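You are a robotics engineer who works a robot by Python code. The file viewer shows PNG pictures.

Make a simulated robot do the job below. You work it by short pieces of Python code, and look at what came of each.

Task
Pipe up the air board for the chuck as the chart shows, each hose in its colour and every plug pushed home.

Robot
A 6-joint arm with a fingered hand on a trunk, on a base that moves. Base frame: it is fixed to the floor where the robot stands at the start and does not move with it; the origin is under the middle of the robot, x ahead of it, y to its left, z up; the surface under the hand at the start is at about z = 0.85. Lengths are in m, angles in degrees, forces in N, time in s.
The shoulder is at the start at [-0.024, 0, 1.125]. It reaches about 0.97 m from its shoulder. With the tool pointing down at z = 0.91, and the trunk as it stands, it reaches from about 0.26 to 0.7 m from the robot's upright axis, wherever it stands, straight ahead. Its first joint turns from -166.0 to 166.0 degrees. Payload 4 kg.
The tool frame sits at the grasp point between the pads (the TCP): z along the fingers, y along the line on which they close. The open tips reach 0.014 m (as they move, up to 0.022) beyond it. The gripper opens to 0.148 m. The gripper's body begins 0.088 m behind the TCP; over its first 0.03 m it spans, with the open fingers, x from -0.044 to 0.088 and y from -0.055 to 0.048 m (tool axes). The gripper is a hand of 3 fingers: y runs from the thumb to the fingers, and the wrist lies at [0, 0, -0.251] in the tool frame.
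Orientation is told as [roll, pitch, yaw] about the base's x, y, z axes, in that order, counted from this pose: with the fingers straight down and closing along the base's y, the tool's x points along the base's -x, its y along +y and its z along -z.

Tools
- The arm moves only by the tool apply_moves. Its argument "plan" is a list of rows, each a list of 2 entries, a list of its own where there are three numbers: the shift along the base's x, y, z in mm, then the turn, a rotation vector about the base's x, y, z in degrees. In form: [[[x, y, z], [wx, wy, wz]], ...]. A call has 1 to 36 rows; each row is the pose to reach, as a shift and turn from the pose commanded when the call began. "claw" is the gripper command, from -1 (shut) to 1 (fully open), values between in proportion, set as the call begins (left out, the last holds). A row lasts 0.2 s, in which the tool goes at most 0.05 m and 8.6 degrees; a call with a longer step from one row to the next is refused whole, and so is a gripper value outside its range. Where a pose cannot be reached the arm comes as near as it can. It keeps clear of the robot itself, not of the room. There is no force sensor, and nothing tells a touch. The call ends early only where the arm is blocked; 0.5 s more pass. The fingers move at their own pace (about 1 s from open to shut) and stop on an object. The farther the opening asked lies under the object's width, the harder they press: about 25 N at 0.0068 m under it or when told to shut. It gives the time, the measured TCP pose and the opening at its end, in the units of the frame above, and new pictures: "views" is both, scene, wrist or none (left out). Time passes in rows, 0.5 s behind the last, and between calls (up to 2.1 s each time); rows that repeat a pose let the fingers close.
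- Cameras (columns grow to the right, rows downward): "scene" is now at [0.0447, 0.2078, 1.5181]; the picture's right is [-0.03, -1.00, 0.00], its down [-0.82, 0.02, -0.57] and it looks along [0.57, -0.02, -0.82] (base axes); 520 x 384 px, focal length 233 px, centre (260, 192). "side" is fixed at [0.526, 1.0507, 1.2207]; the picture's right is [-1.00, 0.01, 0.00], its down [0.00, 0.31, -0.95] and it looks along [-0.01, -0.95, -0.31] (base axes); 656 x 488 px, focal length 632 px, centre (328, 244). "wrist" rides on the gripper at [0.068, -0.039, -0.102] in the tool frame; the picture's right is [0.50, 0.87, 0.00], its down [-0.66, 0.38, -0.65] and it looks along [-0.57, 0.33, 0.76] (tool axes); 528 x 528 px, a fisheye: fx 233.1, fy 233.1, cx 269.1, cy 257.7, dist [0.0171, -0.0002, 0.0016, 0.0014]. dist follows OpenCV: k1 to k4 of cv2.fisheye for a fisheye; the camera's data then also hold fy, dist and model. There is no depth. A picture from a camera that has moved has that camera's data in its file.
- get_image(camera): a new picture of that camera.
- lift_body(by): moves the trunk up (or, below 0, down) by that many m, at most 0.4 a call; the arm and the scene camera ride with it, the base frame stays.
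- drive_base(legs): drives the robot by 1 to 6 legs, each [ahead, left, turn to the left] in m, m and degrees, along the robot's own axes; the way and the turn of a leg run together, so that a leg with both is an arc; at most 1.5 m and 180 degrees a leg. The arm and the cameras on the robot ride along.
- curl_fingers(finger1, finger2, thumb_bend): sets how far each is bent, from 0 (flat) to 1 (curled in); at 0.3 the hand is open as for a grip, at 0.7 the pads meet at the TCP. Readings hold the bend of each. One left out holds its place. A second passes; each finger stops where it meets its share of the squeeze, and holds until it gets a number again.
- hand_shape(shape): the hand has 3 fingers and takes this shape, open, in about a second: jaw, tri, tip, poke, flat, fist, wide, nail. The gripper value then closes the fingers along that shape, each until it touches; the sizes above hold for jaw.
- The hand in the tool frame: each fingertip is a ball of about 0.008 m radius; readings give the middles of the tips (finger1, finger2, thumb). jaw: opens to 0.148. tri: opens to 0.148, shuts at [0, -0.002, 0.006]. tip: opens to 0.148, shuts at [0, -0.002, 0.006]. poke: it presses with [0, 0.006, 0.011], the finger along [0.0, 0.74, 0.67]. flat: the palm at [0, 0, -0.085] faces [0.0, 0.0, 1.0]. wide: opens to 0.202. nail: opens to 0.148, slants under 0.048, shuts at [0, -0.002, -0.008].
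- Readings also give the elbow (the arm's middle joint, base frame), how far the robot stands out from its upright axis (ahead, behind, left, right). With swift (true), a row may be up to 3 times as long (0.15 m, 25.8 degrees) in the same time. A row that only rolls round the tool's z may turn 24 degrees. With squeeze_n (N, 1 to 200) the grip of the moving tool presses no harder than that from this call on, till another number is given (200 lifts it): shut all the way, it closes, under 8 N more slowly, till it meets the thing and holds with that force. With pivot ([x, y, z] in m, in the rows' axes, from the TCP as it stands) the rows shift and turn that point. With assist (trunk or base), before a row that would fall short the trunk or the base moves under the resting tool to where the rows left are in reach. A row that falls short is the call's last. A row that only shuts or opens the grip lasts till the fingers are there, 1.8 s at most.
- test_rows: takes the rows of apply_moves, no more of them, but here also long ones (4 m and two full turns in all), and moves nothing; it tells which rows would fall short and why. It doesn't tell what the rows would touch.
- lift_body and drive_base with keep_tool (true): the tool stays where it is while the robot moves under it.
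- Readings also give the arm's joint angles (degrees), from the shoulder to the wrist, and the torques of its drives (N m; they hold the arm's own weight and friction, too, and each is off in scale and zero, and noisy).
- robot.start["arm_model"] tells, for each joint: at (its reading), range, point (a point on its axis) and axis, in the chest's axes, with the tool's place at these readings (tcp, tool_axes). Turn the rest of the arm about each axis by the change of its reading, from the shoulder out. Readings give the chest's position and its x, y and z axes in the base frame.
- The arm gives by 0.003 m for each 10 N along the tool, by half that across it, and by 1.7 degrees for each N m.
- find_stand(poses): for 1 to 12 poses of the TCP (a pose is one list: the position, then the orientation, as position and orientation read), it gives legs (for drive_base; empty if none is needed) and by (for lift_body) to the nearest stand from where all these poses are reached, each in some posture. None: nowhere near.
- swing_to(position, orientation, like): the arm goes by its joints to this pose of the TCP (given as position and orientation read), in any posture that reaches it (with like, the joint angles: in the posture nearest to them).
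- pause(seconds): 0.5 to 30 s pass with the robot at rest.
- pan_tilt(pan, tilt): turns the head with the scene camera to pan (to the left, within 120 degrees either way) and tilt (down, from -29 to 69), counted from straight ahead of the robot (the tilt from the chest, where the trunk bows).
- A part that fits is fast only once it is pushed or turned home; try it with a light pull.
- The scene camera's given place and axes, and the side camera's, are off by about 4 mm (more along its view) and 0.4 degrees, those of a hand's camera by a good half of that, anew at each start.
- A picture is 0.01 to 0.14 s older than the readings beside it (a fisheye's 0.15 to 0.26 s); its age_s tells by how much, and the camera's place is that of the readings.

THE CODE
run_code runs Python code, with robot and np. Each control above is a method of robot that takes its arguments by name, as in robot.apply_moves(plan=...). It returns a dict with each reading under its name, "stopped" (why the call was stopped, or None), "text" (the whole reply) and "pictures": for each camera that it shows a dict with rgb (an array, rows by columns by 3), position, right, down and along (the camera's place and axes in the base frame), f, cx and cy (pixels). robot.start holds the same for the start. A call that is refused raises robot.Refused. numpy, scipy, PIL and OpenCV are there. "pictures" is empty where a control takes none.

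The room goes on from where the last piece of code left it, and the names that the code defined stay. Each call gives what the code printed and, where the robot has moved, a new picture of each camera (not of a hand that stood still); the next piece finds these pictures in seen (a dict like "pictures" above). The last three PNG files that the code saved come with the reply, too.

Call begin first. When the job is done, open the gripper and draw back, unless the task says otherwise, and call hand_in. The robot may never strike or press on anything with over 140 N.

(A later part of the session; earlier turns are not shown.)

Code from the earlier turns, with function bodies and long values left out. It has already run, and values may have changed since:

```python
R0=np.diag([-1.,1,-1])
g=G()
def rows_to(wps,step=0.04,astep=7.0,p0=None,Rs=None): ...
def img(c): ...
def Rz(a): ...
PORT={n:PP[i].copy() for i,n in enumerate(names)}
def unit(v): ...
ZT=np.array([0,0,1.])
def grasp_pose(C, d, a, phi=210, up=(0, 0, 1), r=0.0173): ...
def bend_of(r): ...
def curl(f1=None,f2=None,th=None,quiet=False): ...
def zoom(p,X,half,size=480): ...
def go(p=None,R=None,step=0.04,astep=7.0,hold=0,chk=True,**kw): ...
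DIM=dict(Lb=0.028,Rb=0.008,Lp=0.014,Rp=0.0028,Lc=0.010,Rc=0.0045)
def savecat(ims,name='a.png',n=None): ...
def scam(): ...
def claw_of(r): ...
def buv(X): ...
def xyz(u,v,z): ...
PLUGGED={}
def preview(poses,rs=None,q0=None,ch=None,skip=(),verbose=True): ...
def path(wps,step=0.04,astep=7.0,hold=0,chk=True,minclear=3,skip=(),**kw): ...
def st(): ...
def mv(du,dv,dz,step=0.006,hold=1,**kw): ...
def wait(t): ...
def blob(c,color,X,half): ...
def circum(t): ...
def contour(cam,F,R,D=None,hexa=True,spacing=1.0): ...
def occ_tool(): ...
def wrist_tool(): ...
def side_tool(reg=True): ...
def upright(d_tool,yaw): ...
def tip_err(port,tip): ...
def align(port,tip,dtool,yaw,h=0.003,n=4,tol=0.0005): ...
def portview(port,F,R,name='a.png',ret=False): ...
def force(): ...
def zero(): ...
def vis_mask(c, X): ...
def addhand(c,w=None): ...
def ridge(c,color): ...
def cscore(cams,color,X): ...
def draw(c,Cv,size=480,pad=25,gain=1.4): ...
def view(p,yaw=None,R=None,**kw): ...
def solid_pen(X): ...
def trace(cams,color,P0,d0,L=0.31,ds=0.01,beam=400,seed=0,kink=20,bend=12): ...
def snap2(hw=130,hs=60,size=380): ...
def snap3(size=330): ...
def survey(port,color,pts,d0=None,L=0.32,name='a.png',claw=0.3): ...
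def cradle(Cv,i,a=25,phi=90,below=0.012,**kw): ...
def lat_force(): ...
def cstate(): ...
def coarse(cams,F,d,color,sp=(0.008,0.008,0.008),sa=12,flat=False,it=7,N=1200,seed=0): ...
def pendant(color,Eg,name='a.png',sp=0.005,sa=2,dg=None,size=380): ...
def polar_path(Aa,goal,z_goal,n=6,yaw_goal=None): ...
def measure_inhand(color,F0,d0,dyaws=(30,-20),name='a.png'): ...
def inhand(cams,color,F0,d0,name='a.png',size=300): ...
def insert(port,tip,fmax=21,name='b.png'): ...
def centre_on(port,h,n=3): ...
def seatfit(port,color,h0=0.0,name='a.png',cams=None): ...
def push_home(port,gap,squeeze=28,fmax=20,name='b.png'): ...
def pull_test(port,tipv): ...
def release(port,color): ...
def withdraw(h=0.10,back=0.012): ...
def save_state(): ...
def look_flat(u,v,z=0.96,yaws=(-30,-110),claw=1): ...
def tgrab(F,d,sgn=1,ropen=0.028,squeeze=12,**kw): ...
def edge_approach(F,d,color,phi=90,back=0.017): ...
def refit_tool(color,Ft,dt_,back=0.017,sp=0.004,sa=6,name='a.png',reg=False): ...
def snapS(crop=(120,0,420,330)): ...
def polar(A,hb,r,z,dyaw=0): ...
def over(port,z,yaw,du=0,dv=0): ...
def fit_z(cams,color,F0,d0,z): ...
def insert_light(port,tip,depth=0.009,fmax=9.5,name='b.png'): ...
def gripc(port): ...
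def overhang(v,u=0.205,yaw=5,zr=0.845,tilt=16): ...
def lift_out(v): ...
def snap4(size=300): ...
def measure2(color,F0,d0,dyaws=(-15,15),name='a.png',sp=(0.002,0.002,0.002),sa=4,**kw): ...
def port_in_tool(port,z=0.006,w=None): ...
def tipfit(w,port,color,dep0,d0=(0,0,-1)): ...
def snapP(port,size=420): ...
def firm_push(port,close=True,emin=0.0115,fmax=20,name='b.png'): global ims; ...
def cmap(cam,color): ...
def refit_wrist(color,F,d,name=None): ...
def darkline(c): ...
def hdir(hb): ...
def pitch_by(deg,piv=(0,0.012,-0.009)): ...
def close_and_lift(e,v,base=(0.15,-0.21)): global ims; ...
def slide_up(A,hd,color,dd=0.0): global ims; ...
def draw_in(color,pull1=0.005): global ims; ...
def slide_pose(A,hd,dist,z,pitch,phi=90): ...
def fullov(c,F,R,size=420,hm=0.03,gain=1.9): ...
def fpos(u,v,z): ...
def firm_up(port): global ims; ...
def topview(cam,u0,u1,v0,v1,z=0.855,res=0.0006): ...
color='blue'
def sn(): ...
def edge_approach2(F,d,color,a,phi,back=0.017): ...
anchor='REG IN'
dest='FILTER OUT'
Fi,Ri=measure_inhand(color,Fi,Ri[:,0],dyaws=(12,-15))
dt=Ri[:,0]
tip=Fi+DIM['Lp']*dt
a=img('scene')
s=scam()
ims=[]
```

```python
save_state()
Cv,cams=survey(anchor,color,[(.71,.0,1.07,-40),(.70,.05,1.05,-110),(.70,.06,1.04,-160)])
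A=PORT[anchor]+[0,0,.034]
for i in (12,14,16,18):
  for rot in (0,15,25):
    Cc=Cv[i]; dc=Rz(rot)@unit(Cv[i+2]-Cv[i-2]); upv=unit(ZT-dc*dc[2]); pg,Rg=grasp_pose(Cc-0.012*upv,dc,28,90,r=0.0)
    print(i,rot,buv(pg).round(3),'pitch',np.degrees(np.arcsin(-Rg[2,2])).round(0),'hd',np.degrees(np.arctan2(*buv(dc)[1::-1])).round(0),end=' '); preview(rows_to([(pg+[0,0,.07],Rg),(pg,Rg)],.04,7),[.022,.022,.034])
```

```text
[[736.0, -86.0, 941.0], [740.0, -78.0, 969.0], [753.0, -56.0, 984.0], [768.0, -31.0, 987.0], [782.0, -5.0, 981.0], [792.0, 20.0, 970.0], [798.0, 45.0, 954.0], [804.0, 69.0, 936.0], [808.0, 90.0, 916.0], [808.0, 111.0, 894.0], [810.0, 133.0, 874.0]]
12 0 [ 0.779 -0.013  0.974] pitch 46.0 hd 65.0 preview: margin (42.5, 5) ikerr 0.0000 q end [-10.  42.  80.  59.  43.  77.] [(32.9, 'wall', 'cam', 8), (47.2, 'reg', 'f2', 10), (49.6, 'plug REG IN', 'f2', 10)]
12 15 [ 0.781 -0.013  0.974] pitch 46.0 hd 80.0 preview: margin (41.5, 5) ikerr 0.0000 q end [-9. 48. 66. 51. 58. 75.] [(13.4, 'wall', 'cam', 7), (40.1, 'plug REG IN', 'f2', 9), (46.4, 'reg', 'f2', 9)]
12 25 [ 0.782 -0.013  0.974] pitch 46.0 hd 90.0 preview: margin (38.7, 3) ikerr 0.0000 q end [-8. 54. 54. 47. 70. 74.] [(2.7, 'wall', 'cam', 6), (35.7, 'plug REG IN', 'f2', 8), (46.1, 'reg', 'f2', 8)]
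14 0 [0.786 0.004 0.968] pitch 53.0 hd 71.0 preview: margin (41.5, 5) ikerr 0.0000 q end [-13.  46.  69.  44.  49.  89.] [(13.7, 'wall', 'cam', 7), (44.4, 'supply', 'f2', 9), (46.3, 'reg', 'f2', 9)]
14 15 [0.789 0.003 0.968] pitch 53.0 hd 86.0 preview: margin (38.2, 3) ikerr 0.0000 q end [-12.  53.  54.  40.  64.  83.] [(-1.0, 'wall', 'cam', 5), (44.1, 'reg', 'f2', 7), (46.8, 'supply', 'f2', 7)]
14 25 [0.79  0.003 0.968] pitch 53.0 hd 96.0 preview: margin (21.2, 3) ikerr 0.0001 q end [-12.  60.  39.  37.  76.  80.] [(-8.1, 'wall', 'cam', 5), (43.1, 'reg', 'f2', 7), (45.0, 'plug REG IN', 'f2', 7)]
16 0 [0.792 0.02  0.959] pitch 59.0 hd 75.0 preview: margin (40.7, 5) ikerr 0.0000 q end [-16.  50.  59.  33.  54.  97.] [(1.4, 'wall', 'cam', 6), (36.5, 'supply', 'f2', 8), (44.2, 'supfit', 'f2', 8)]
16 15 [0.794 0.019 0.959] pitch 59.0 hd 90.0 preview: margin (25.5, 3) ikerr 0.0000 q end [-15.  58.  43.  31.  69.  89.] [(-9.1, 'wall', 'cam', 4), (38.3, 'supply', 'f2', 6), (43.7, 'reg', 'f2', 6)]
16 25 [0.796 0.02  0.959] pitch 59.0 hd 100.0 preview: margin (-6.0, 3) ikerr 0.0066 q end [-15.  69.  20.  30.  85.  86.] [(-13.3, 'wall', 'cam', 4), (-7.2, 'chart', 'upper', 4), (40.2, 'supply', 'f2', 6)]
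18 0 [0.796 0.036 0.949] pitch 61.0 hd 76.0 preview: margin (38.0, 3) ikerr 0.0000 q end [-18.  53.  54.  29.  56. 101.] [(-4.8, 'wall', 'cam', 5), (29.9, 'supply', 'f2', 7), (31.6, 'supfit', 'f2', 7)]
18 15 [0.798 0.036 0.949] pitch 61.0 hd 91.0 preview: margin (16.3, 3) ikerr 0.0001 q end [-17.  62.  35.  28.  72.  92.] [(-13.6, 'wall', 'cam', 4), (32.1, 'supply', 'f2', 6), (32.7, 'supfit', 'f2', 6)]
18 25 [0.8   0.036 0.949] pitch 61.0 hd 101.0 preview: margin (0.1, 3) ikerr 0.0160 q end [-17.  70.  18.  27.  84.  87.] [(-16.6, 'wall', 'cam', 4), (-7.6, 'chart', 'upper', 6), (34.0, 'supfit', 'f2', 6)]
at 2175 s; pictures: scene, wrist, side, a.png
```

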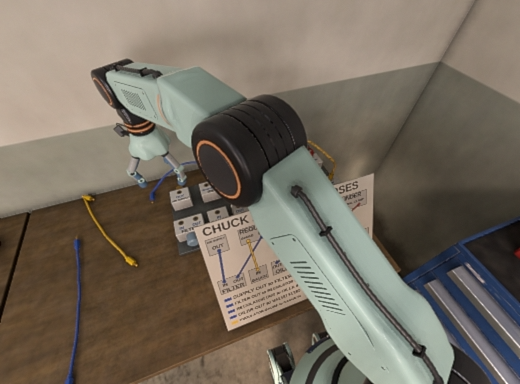

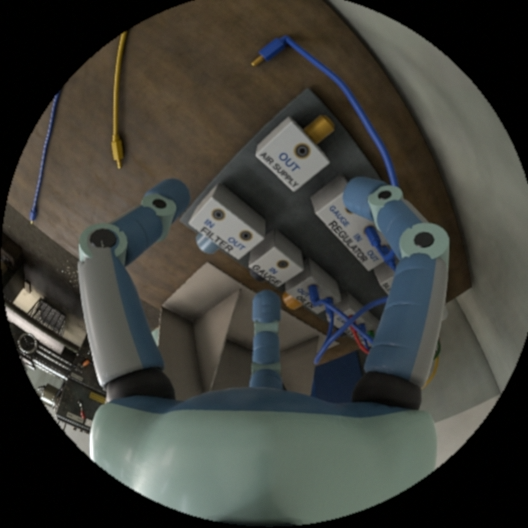

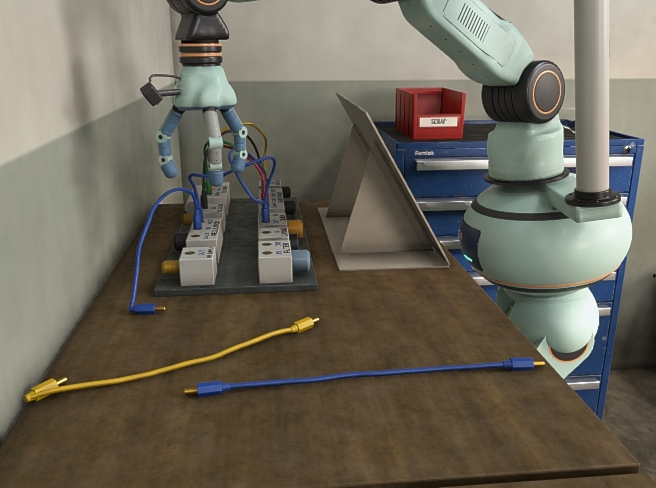

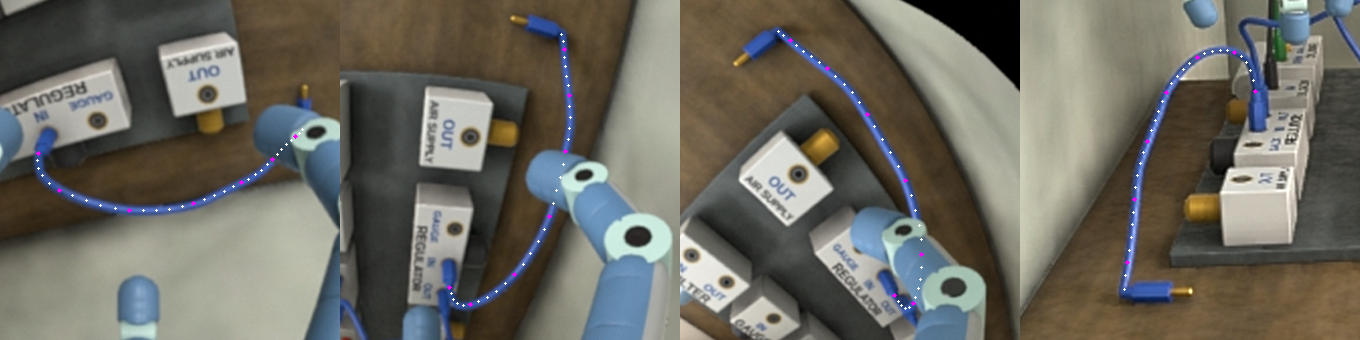

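```python
ims=[]
go(xyz(.73,.0,1.06),Rz(-185)@R0,quiet=True,claw=claw_of(.03))
cradle(Cv,14,a=28); snap4(); cstate()
go(*slide_pose(A,hdir(88),.135,.975,50),step=.006,astep=3,quiet=True); print('lat %.1f'%lat_force()); snap4()
go(*slide_pose(A,hdir(103),.18,.97,49),step=.006,astep=3,quiet=True); print('lat %.1f'%lat_force()); snap4()
hd=hdir(114)
go(*slide_pose(A,hd,.22,.974,47),step=.006,astep=3,quiet=True); print('lat %.1f'%lat_force()); snap4()
savecat(ims)
```

```text
cradle at [0.7891 0.0121 0.9741] [ 0.2962  0.8585 -0.4187]
tips [[7.4, 4.4, 6.5], [-6.9, 4.3, 5.5], [0.2, -26.5, 6.9]] centre [  0.4 -10.2] R 16.3 angles [ 64. 116. -91.]
lat -0.2
lat -0.9
lat -1.3
at 2191 s; pictures: scene, wrist, side, a.png
```

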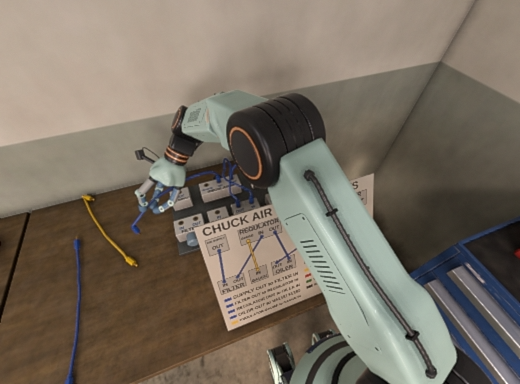

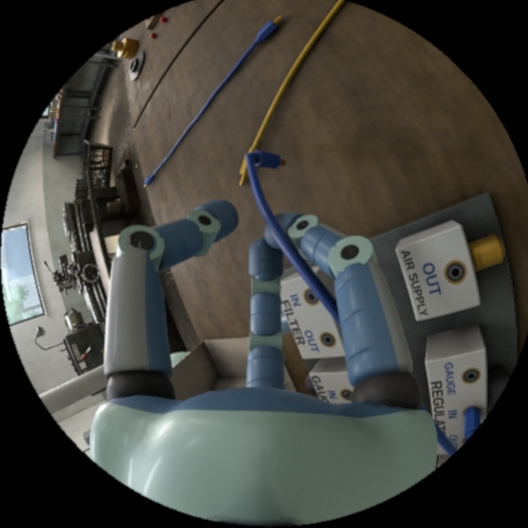

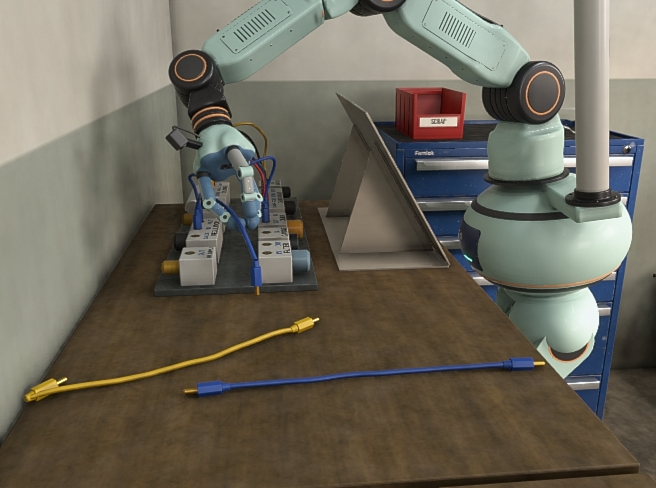

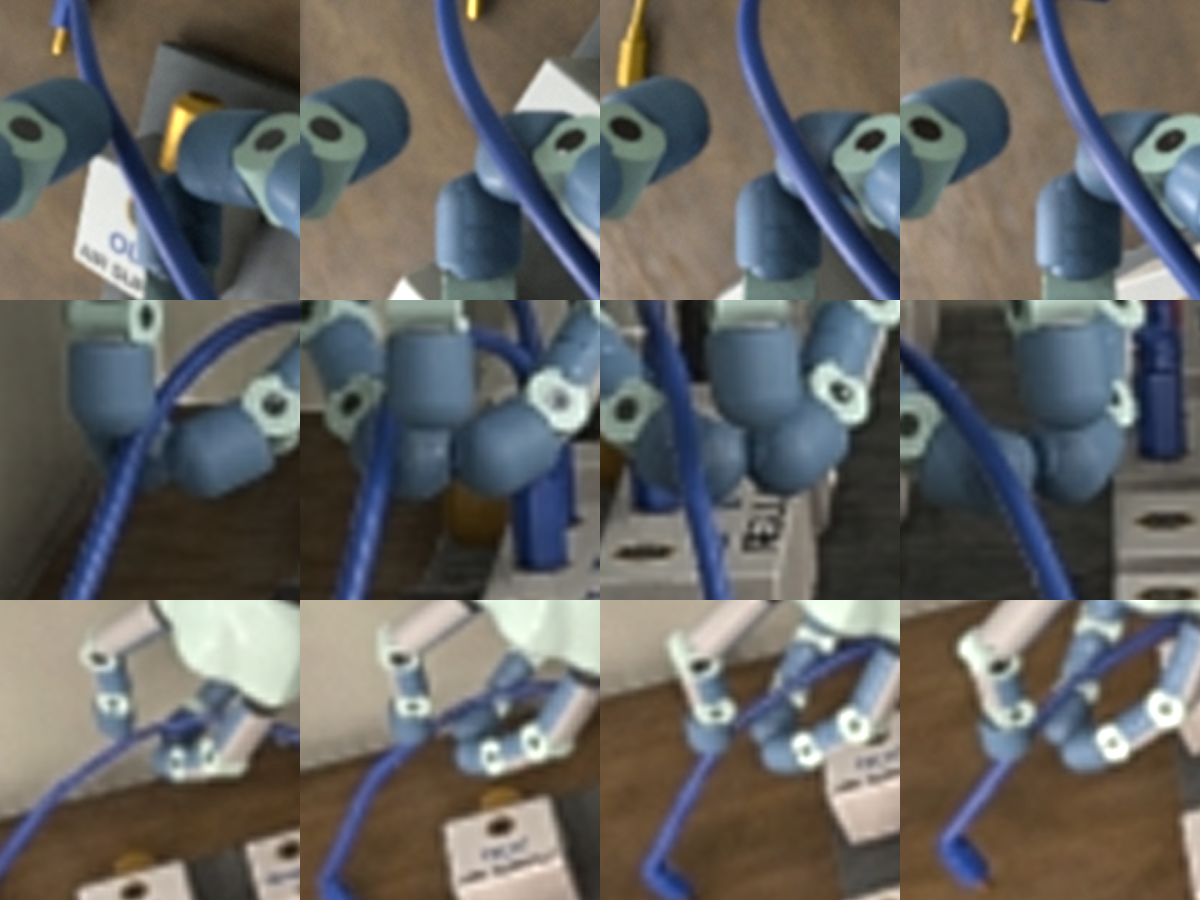

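```python
ims=[]
for h_ in (109,104):
    p_,R_=slide_pose(A,hdir(h_),.225,.974,47); p2,R2=slide_pose(A,hdir(h_+5),.225,.974,47)
    go(p_,R2,step=.004,astep=2,hold=2,quiet=True); print('lat %.1f'%lat_force()); snap4()
savecat(ims)
```

```text
lat -1.5
lat -1.5
at 2195 s; pictures: scene, wrist, side, a.png
```

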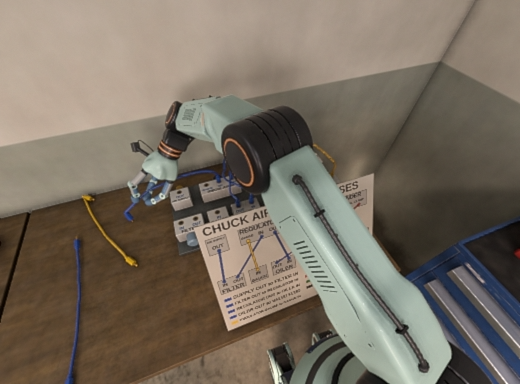

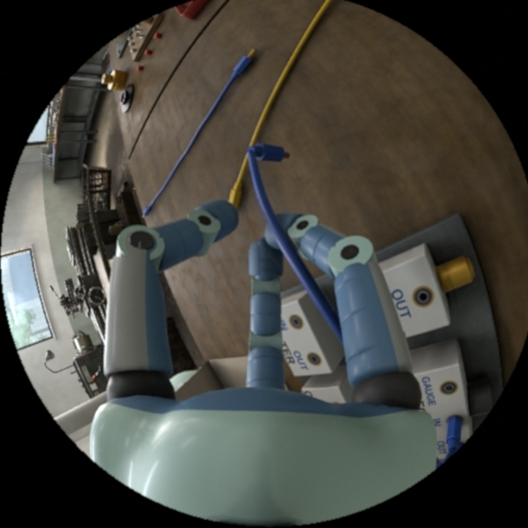

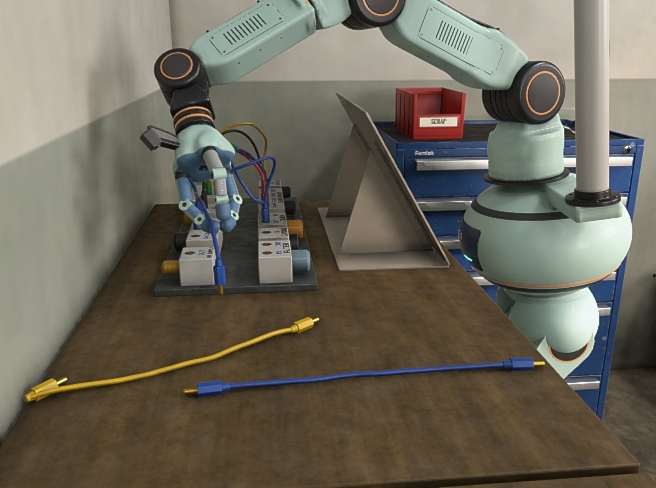

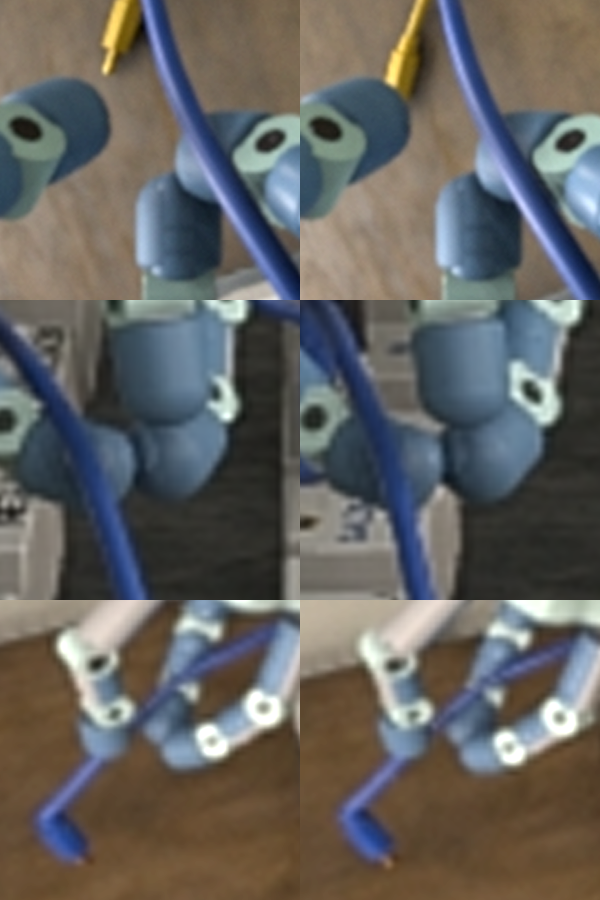

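```python
ims=[]
hd=hdir(108)
go(*slide_pose(A,hd,.215,.985,55,115),step=.005,astep=3,hold=1,quiet=True); print('lat %.1f'%lat_force()); snap4()
go(*slide_pose(A,hd,.245,.995,58,115),step=.005,astep=3,hold=1,quiet=True); print('lat %.1f'%lat_force()); snap4()
savecat(ims)
```

```text
lat -1.1
lat -1.2
at 2200 s; pictures: scene, wrist, side, a.png
```

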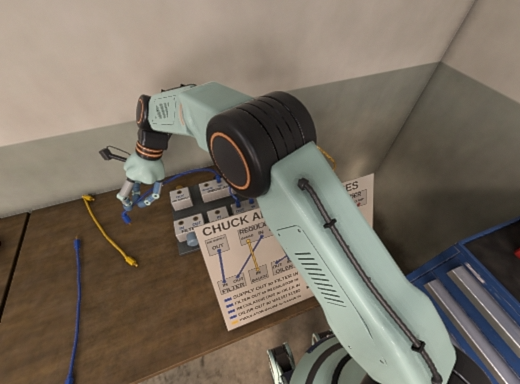

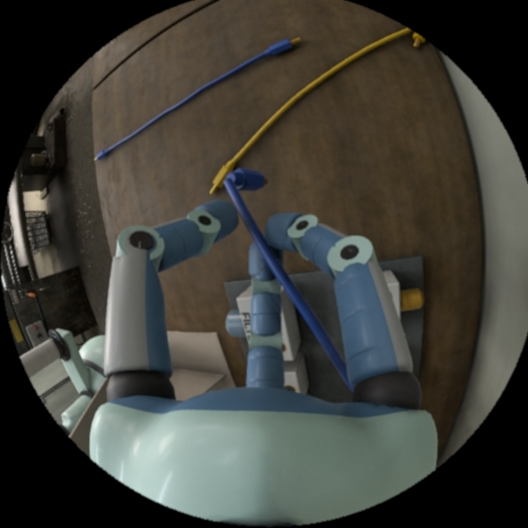

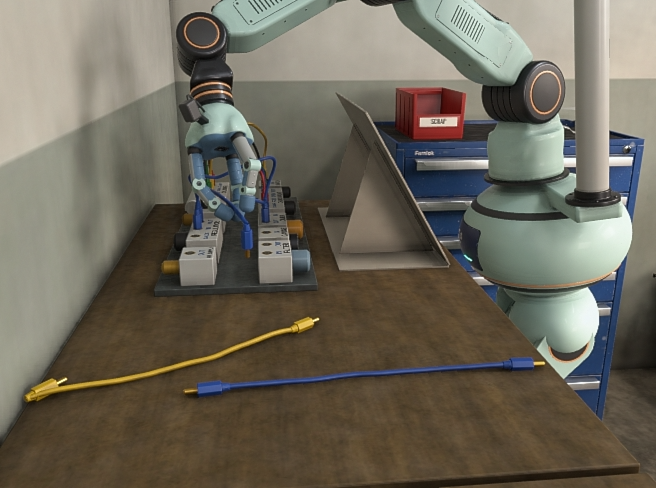

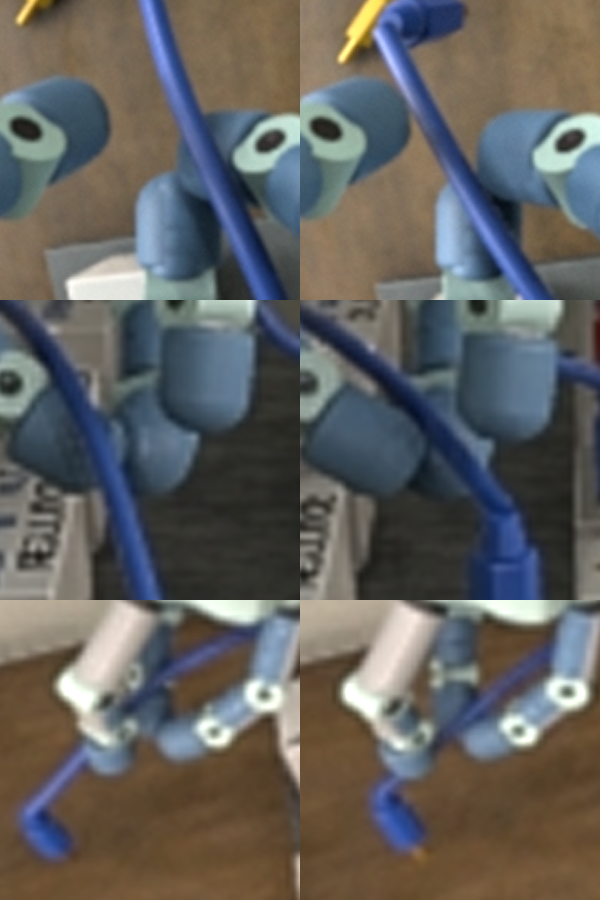

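```python
hd=hdir(111)
go(*slide_pose(A,hd,.248,.99,53,90),step=.005,astep=3,quiet=True)
E,Fq,Rq=slide_up(A,hd,color)
```

```text
lat -0.9
lat -1.9
lat -2.7
lat -2.0
tips [[7.7, 3.6, 5.0], [-6.0, 2.8, 4.8], [0.7, -37.9, 5.6]] centre [  2.  -16.8] R 21.2 angles [ 74. 112. -94.]
hose end [ -2.3 -13.8 -12.7] F [ -0.7 -14.6  21.5] tilt [ 2.7 -1.4] score 1.13
at 2216 s; pictures: scene, wrist, side, b.png, a.png
```

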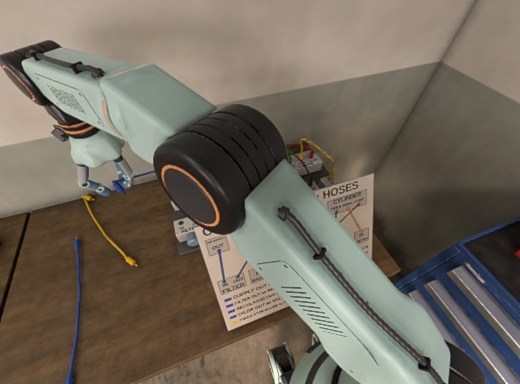

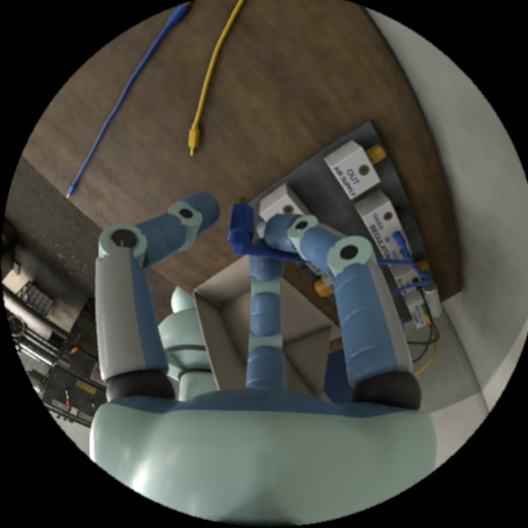

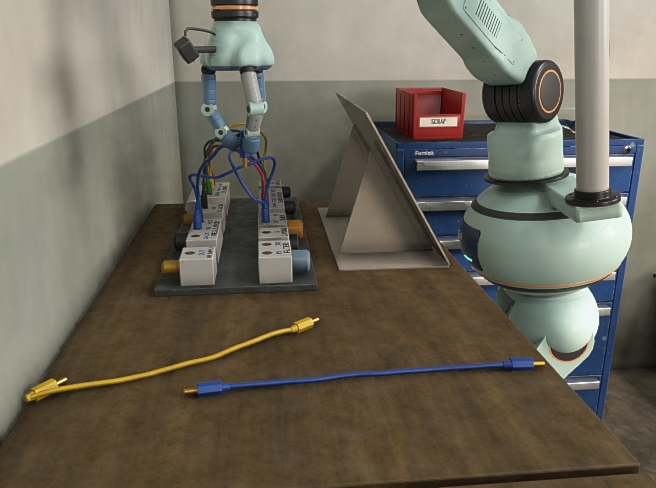

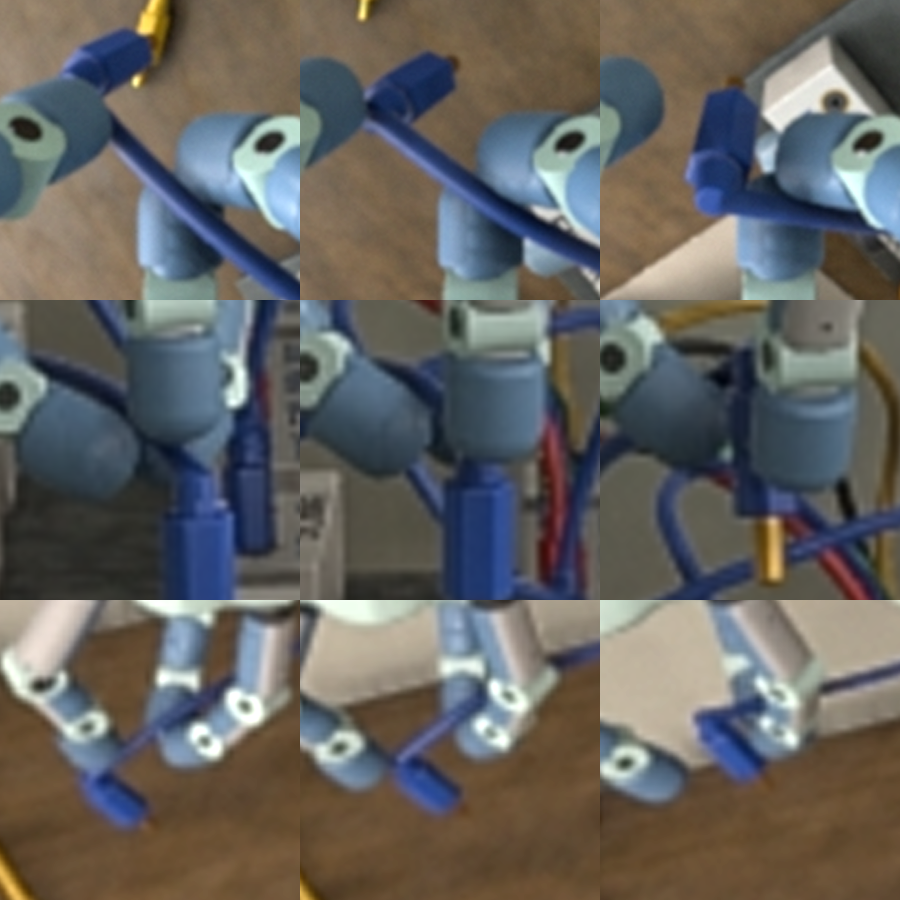

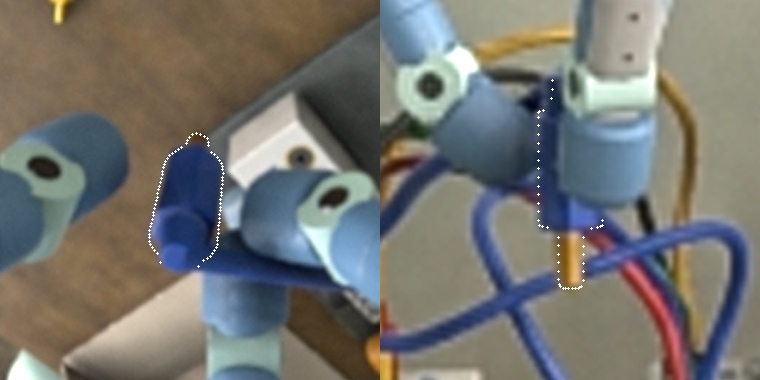

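```python
up_dir=unit(g.p-A)
E,Fq,Rq=draw_in(color,0.003)
```

```text
lat -2.2
tips [[8.3, 4.6, 6.5], [-8.1, 5.3, 6.2], [-0.5, -31.0, 6.1]] centre [ -0.6 -12.1] R 18.9 angles [ 62. 113. -90.]
lat -1.8
tips [[8.3, 4.6, 6.5], [-7.1, 4.5, 5.9], [-0.5, -31.0, 6.1]] centre [  0.7 -12.4] R 18.6 angles [ 66. 115. -94.]
hose end [-2.3 -5.8 -8.9] F [ -1.1 -12.   24.8] tilt [  2.  -10.2] score 1.18
at 2224 s; pictures: scene, wrist, side, b.png, a.png
```

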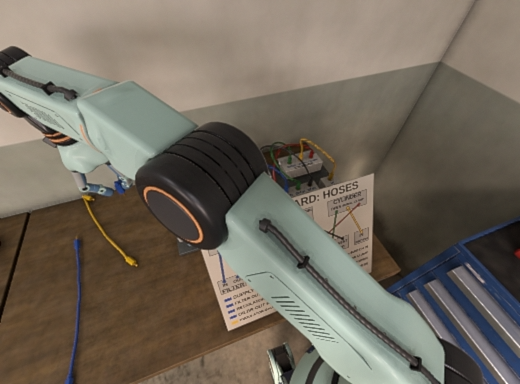

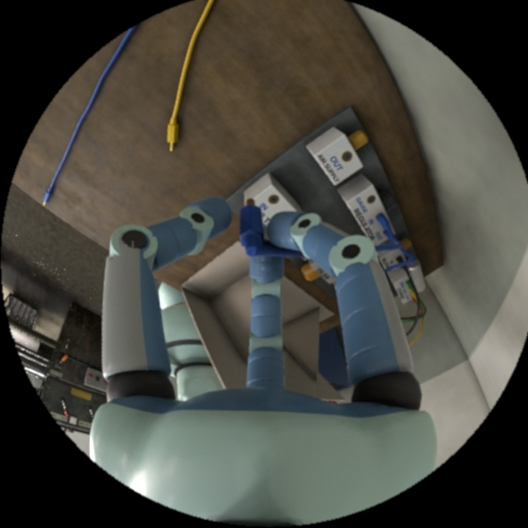

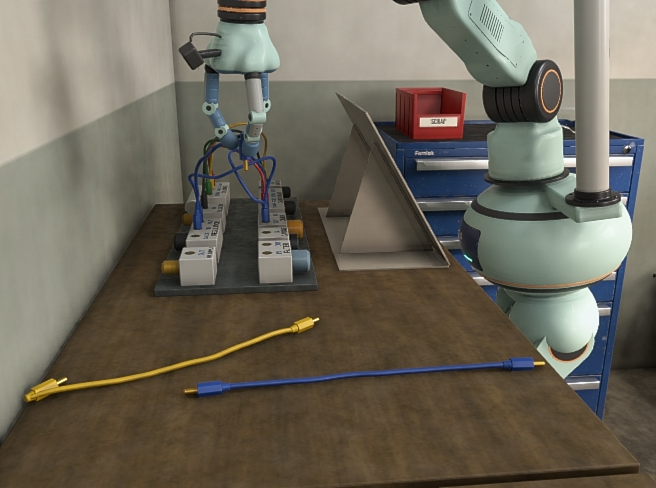

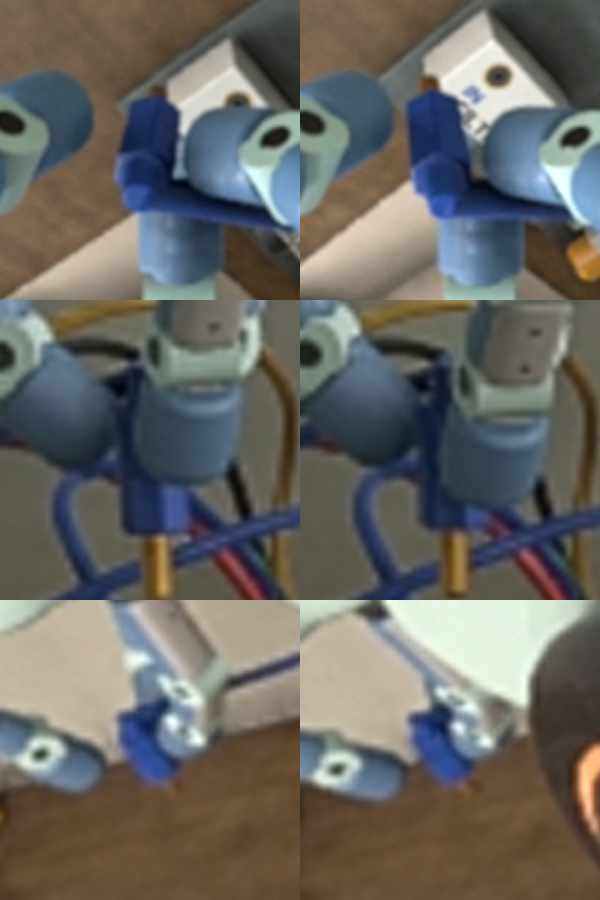

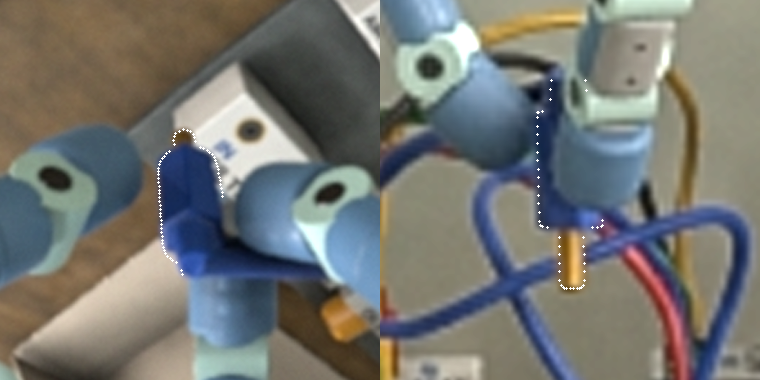

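```python
ims=[]
curl(None,None,bend_of(.020),quiet=True); cstate(); snap4()
curl(None,None,bend_of(.013),quiet=True); wait(0.5); cstate(); snap4()
savecat(ims,'b.png')
E,Fq,Rq=pendant(color,[0.0,-.007,-.009],sp=0.003,sa=6,dg=[0,0,1])
```

```text
tips [[8.3, 4.6, 6.5], [-8.9, 5.7, 6.5], [-0.2, -20.7, 5.5]] centre [-1.  -6.3] R 14.4 angles [ 50. 123. -87.]
tips [[9.1, 4.1, 7.2], [-8.6, 6.0, 5.0], [-0.3, -19.6, 9.0]] centre [-0.9 -5.6] R 14.0 angles [ 44. 123. -88.]
hose end [ 1.1 -7.7 -9.3] F [-1.9 -5.8 24.8] tilt [-5.1  3.2] score 0.99
at 2227 s; pictures: scene, wrist, side, b.png, a.png
```

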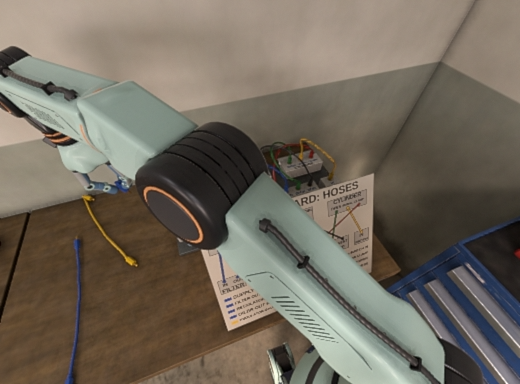

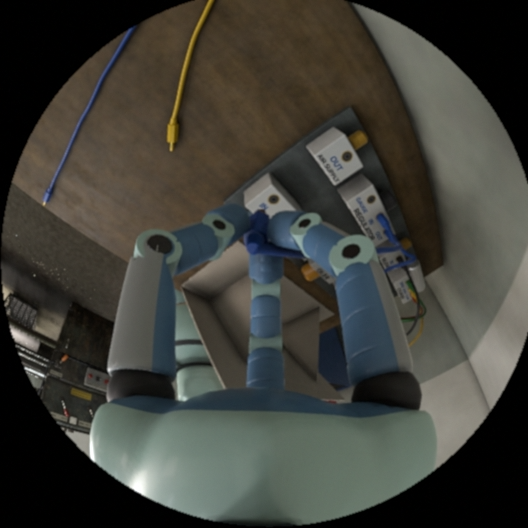

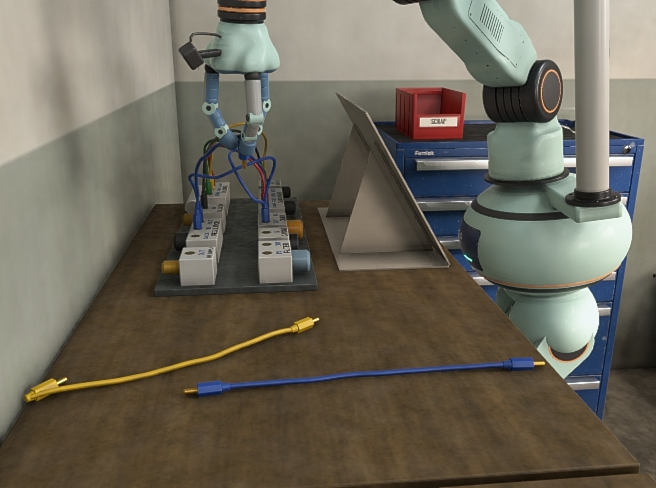

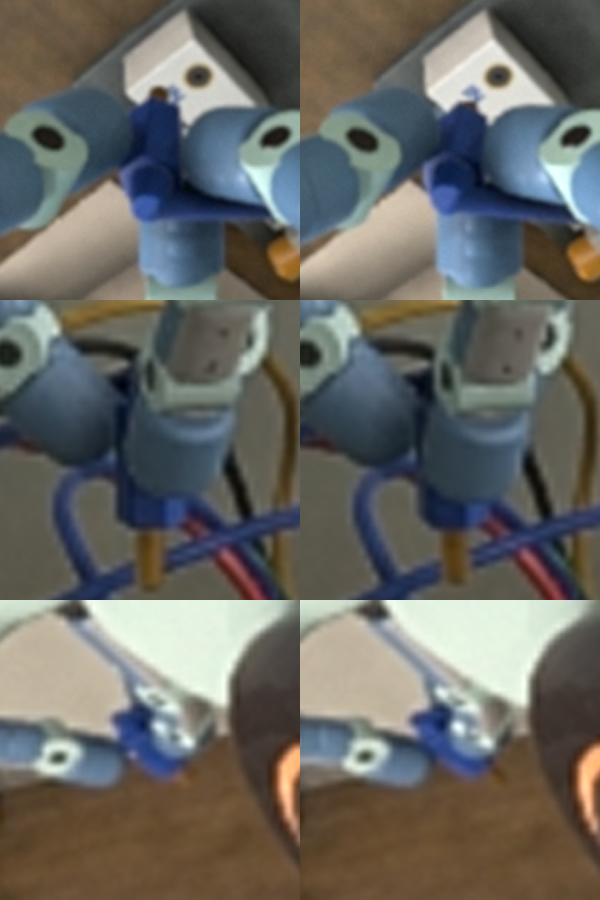

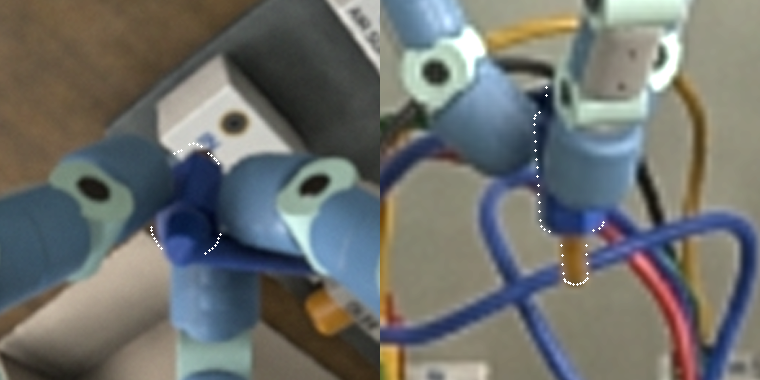

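```python
ims=[]
go(*polar(A,111,.225,1.09),step=.006,astep=2,quiet=True); cstate(); snapS((100,0,420,352))
path([polar(A,125,.195,1.10),polar(A,140,.175,1.10)],step=.008,astep=3,quiet=True); wait(1); cstate(); snapS((100,0,420,352))
savecat(ims,'b.png')
Fi,Ri=measure2(color,Fq,Rq[:,0],(-25,25))
```

```text
tips [[9.1, 4.1, 7.2], [-8.6, 6.0, 5.0], [-0.3, -19.6, 9.0]] centre [-0.9 -5.6] R 14.0 angles [ 44. 123. -88.]
tips [[9.1, 4.1, 7.2], [-8.0, 3.9, 4.0], [-0.3, -19.6, 9.0]] centre [ 0.7 -6.3] R 13.4 angles [ 51. 130. -94.]
fit F [-0.0014 -0.0033  0.0245] d [-0.0124  0.1697  0.9854] n [10, 45, 49, 46, 45, 10] med px 0.2 
in hand F [-1.4 -3.3 24.5] tip [-1.6 -0.8 38.9] tilt xy [-0.7  9.7]
at 2243 s; pictures: scene, wrist, side, b.png, a.png
```

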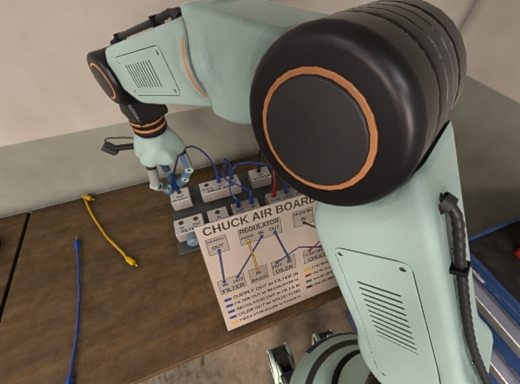

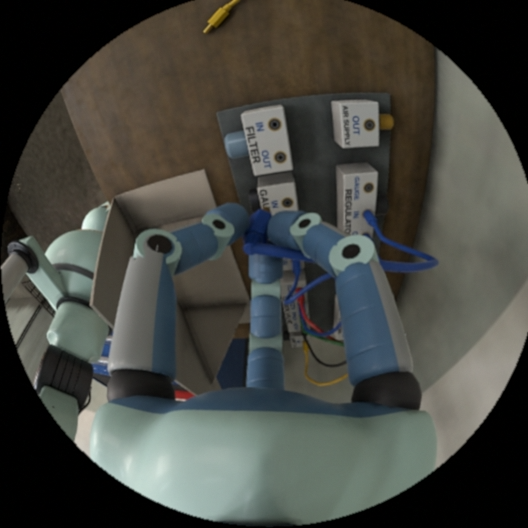

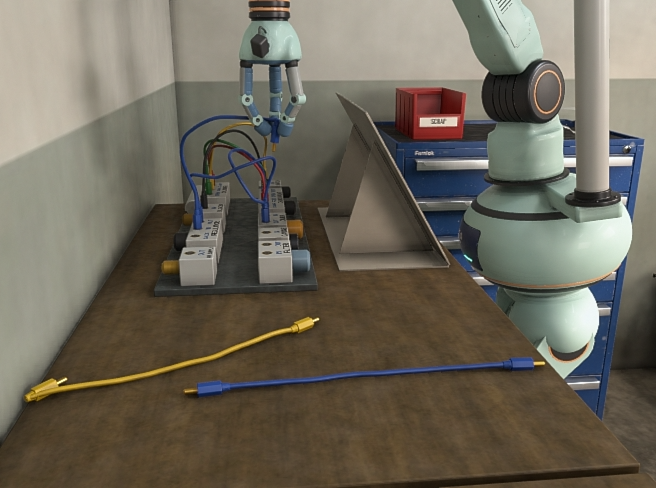

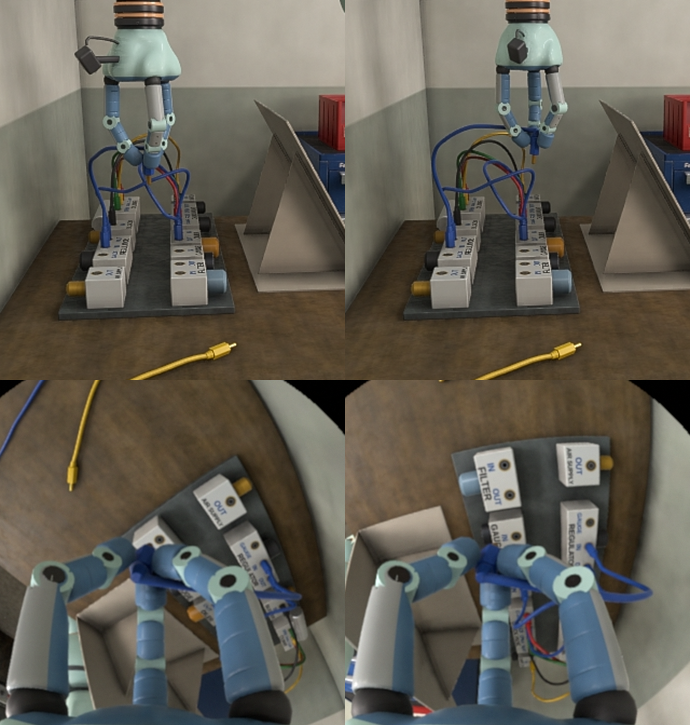

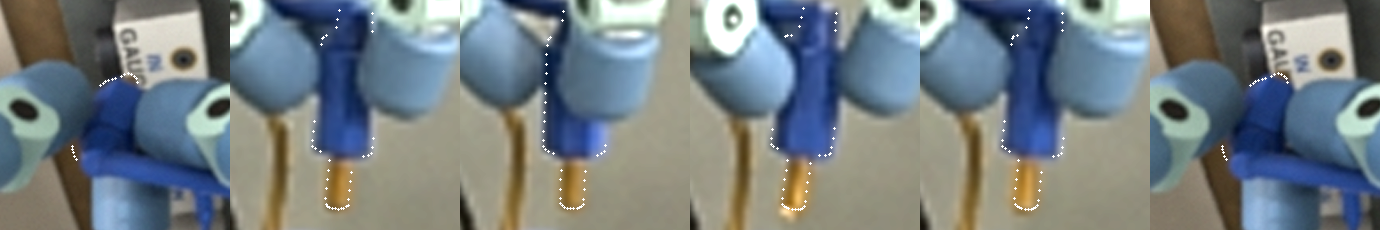

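```python
dt=Ri[:,0]; tip=Fi+DIM['Lp']*dt; yw=-125
R=upright(dt,yw); go(PORT[dest]+[0,0,0.03]-R@tip,R,step=0.008,astep=2,hold=2,quiet=True); cstate()
Fi,Ri=measure2(color,Fi,Ri[:,0],(-25,25),sp=(0.0015,0.0015,0.001),sa=4)
```

```text
tips [[9.1, 4.1, 7.2], [-8.0, 3.9, 4.0], [-0.3, -19.6, 9.0]] centre [ 0.7 -6.3] R 13.4 angles [ 51. 130. -94.]
fit F [-0.0016 -0.0026  0.0258] d [0.0367 0.142  0.9892] n [13, 43, 49, 43, 43, 14] med px 0.24 
in hand F [-1.6 -2.6 25.8] tip [-1.  -0.5 40.3] tilt xy [2.1 8.1]
at 2256 s; pictures: scene, wrist, side, a.png
```

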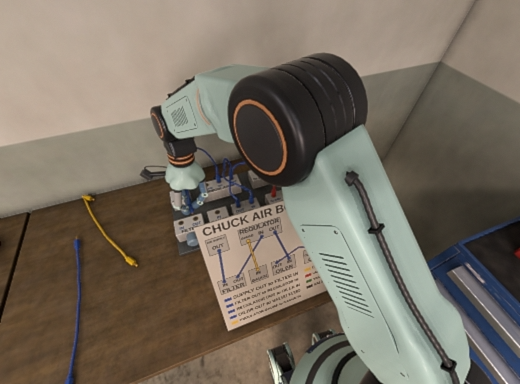

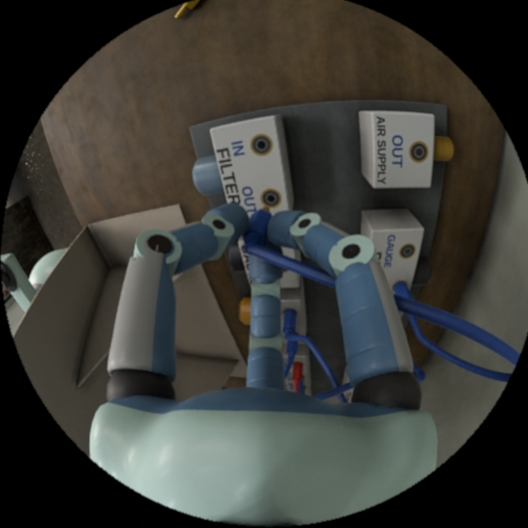

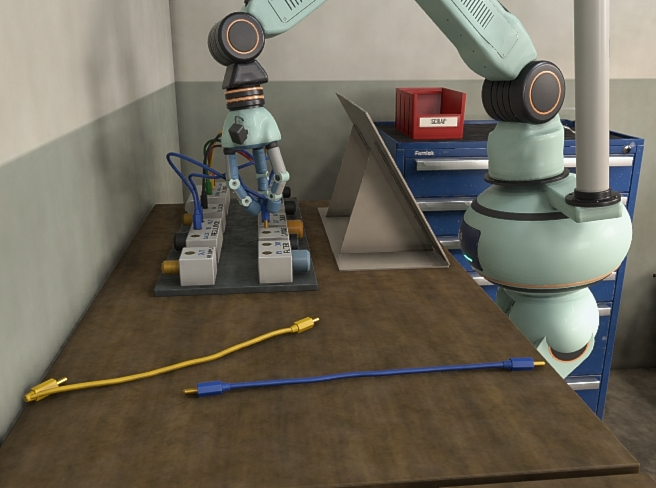

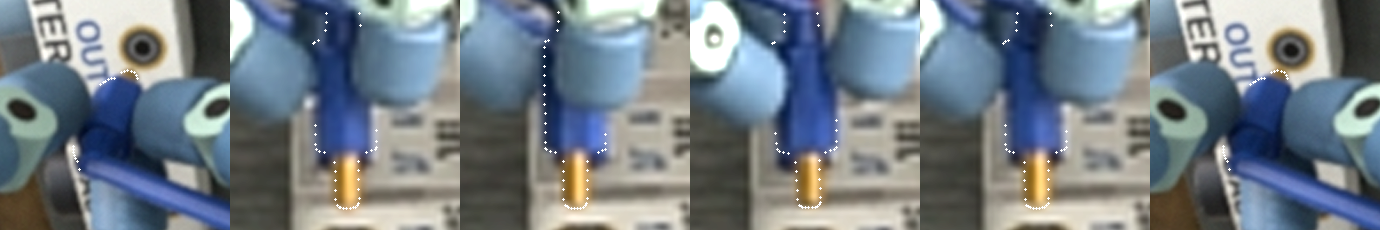

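```python
dt=Ri[:,0]; tip=Fi+DIM['Lp']*dt
align(dest,tip,dt,yw,h=0.004)
cstate(); portview(dest,Fi,Ri)
```

```text
tip err uvz [-1.5 -0.3  2.6]
tip err uvz [-0.3  0.1  2.8]
tips [[9.1, 4.1, 7.2], [-8.0, 3.9, 4.0], [-0.3, -19.6, 9.0]] centre [ 0.7 -6.3] R 13.4 angles [ 51. 130. -94.]
at 2259 s; pictures: scene, wrist, side, a.png
```

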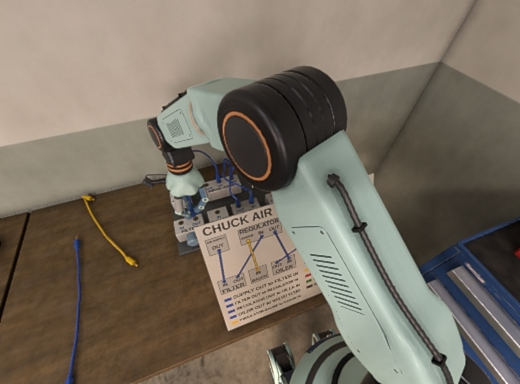

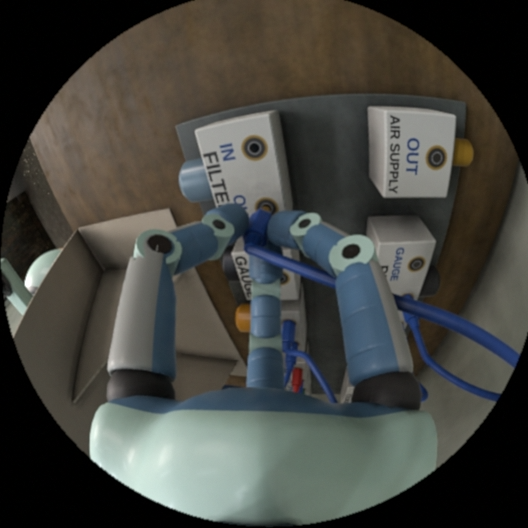

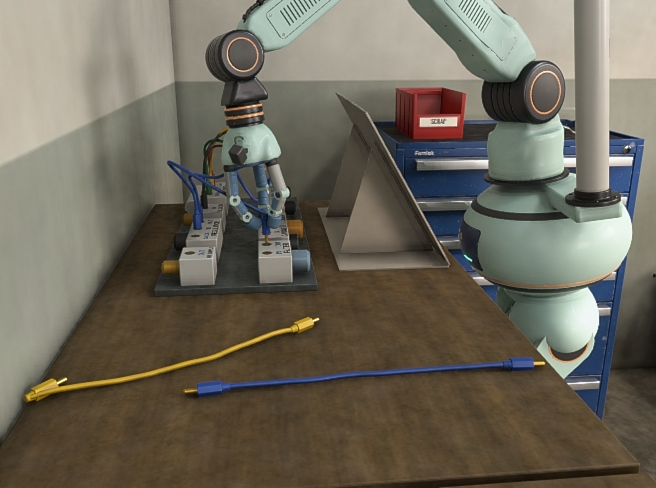

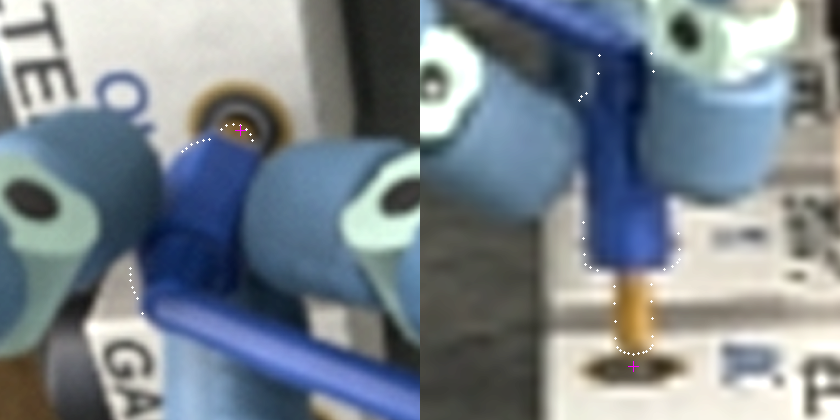

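```python
dep=insert_light(dest,tip,depth=.006,fmax=8)
print(buv(gripc(dest))*1000)
portview(dest,Fi,Ri)
```

```text
-2.3/0N(-0.4,0.1) 0.5/-0N(0.3,-0.2) 1.9/0N(0.8,-0.2) 3.2/2N(0.8,-0.1) 4.3/3N(0.1,1.1) 5.6/1N(0.0,1.1) 8.5/1N(0.0,1.0)
tips [[9.1, 4.1, 7.2], [-7.3, 3.0, 3.8], [-0.3, -19.6, 9.0]] centre [ 1.6 -6.6] R 13.1 angles [ 55. 133. -98.]
[ 1.597   4.8877 26.1868]
at 2263 s; pictures: scene, wrist, side, b.png, a.png
```

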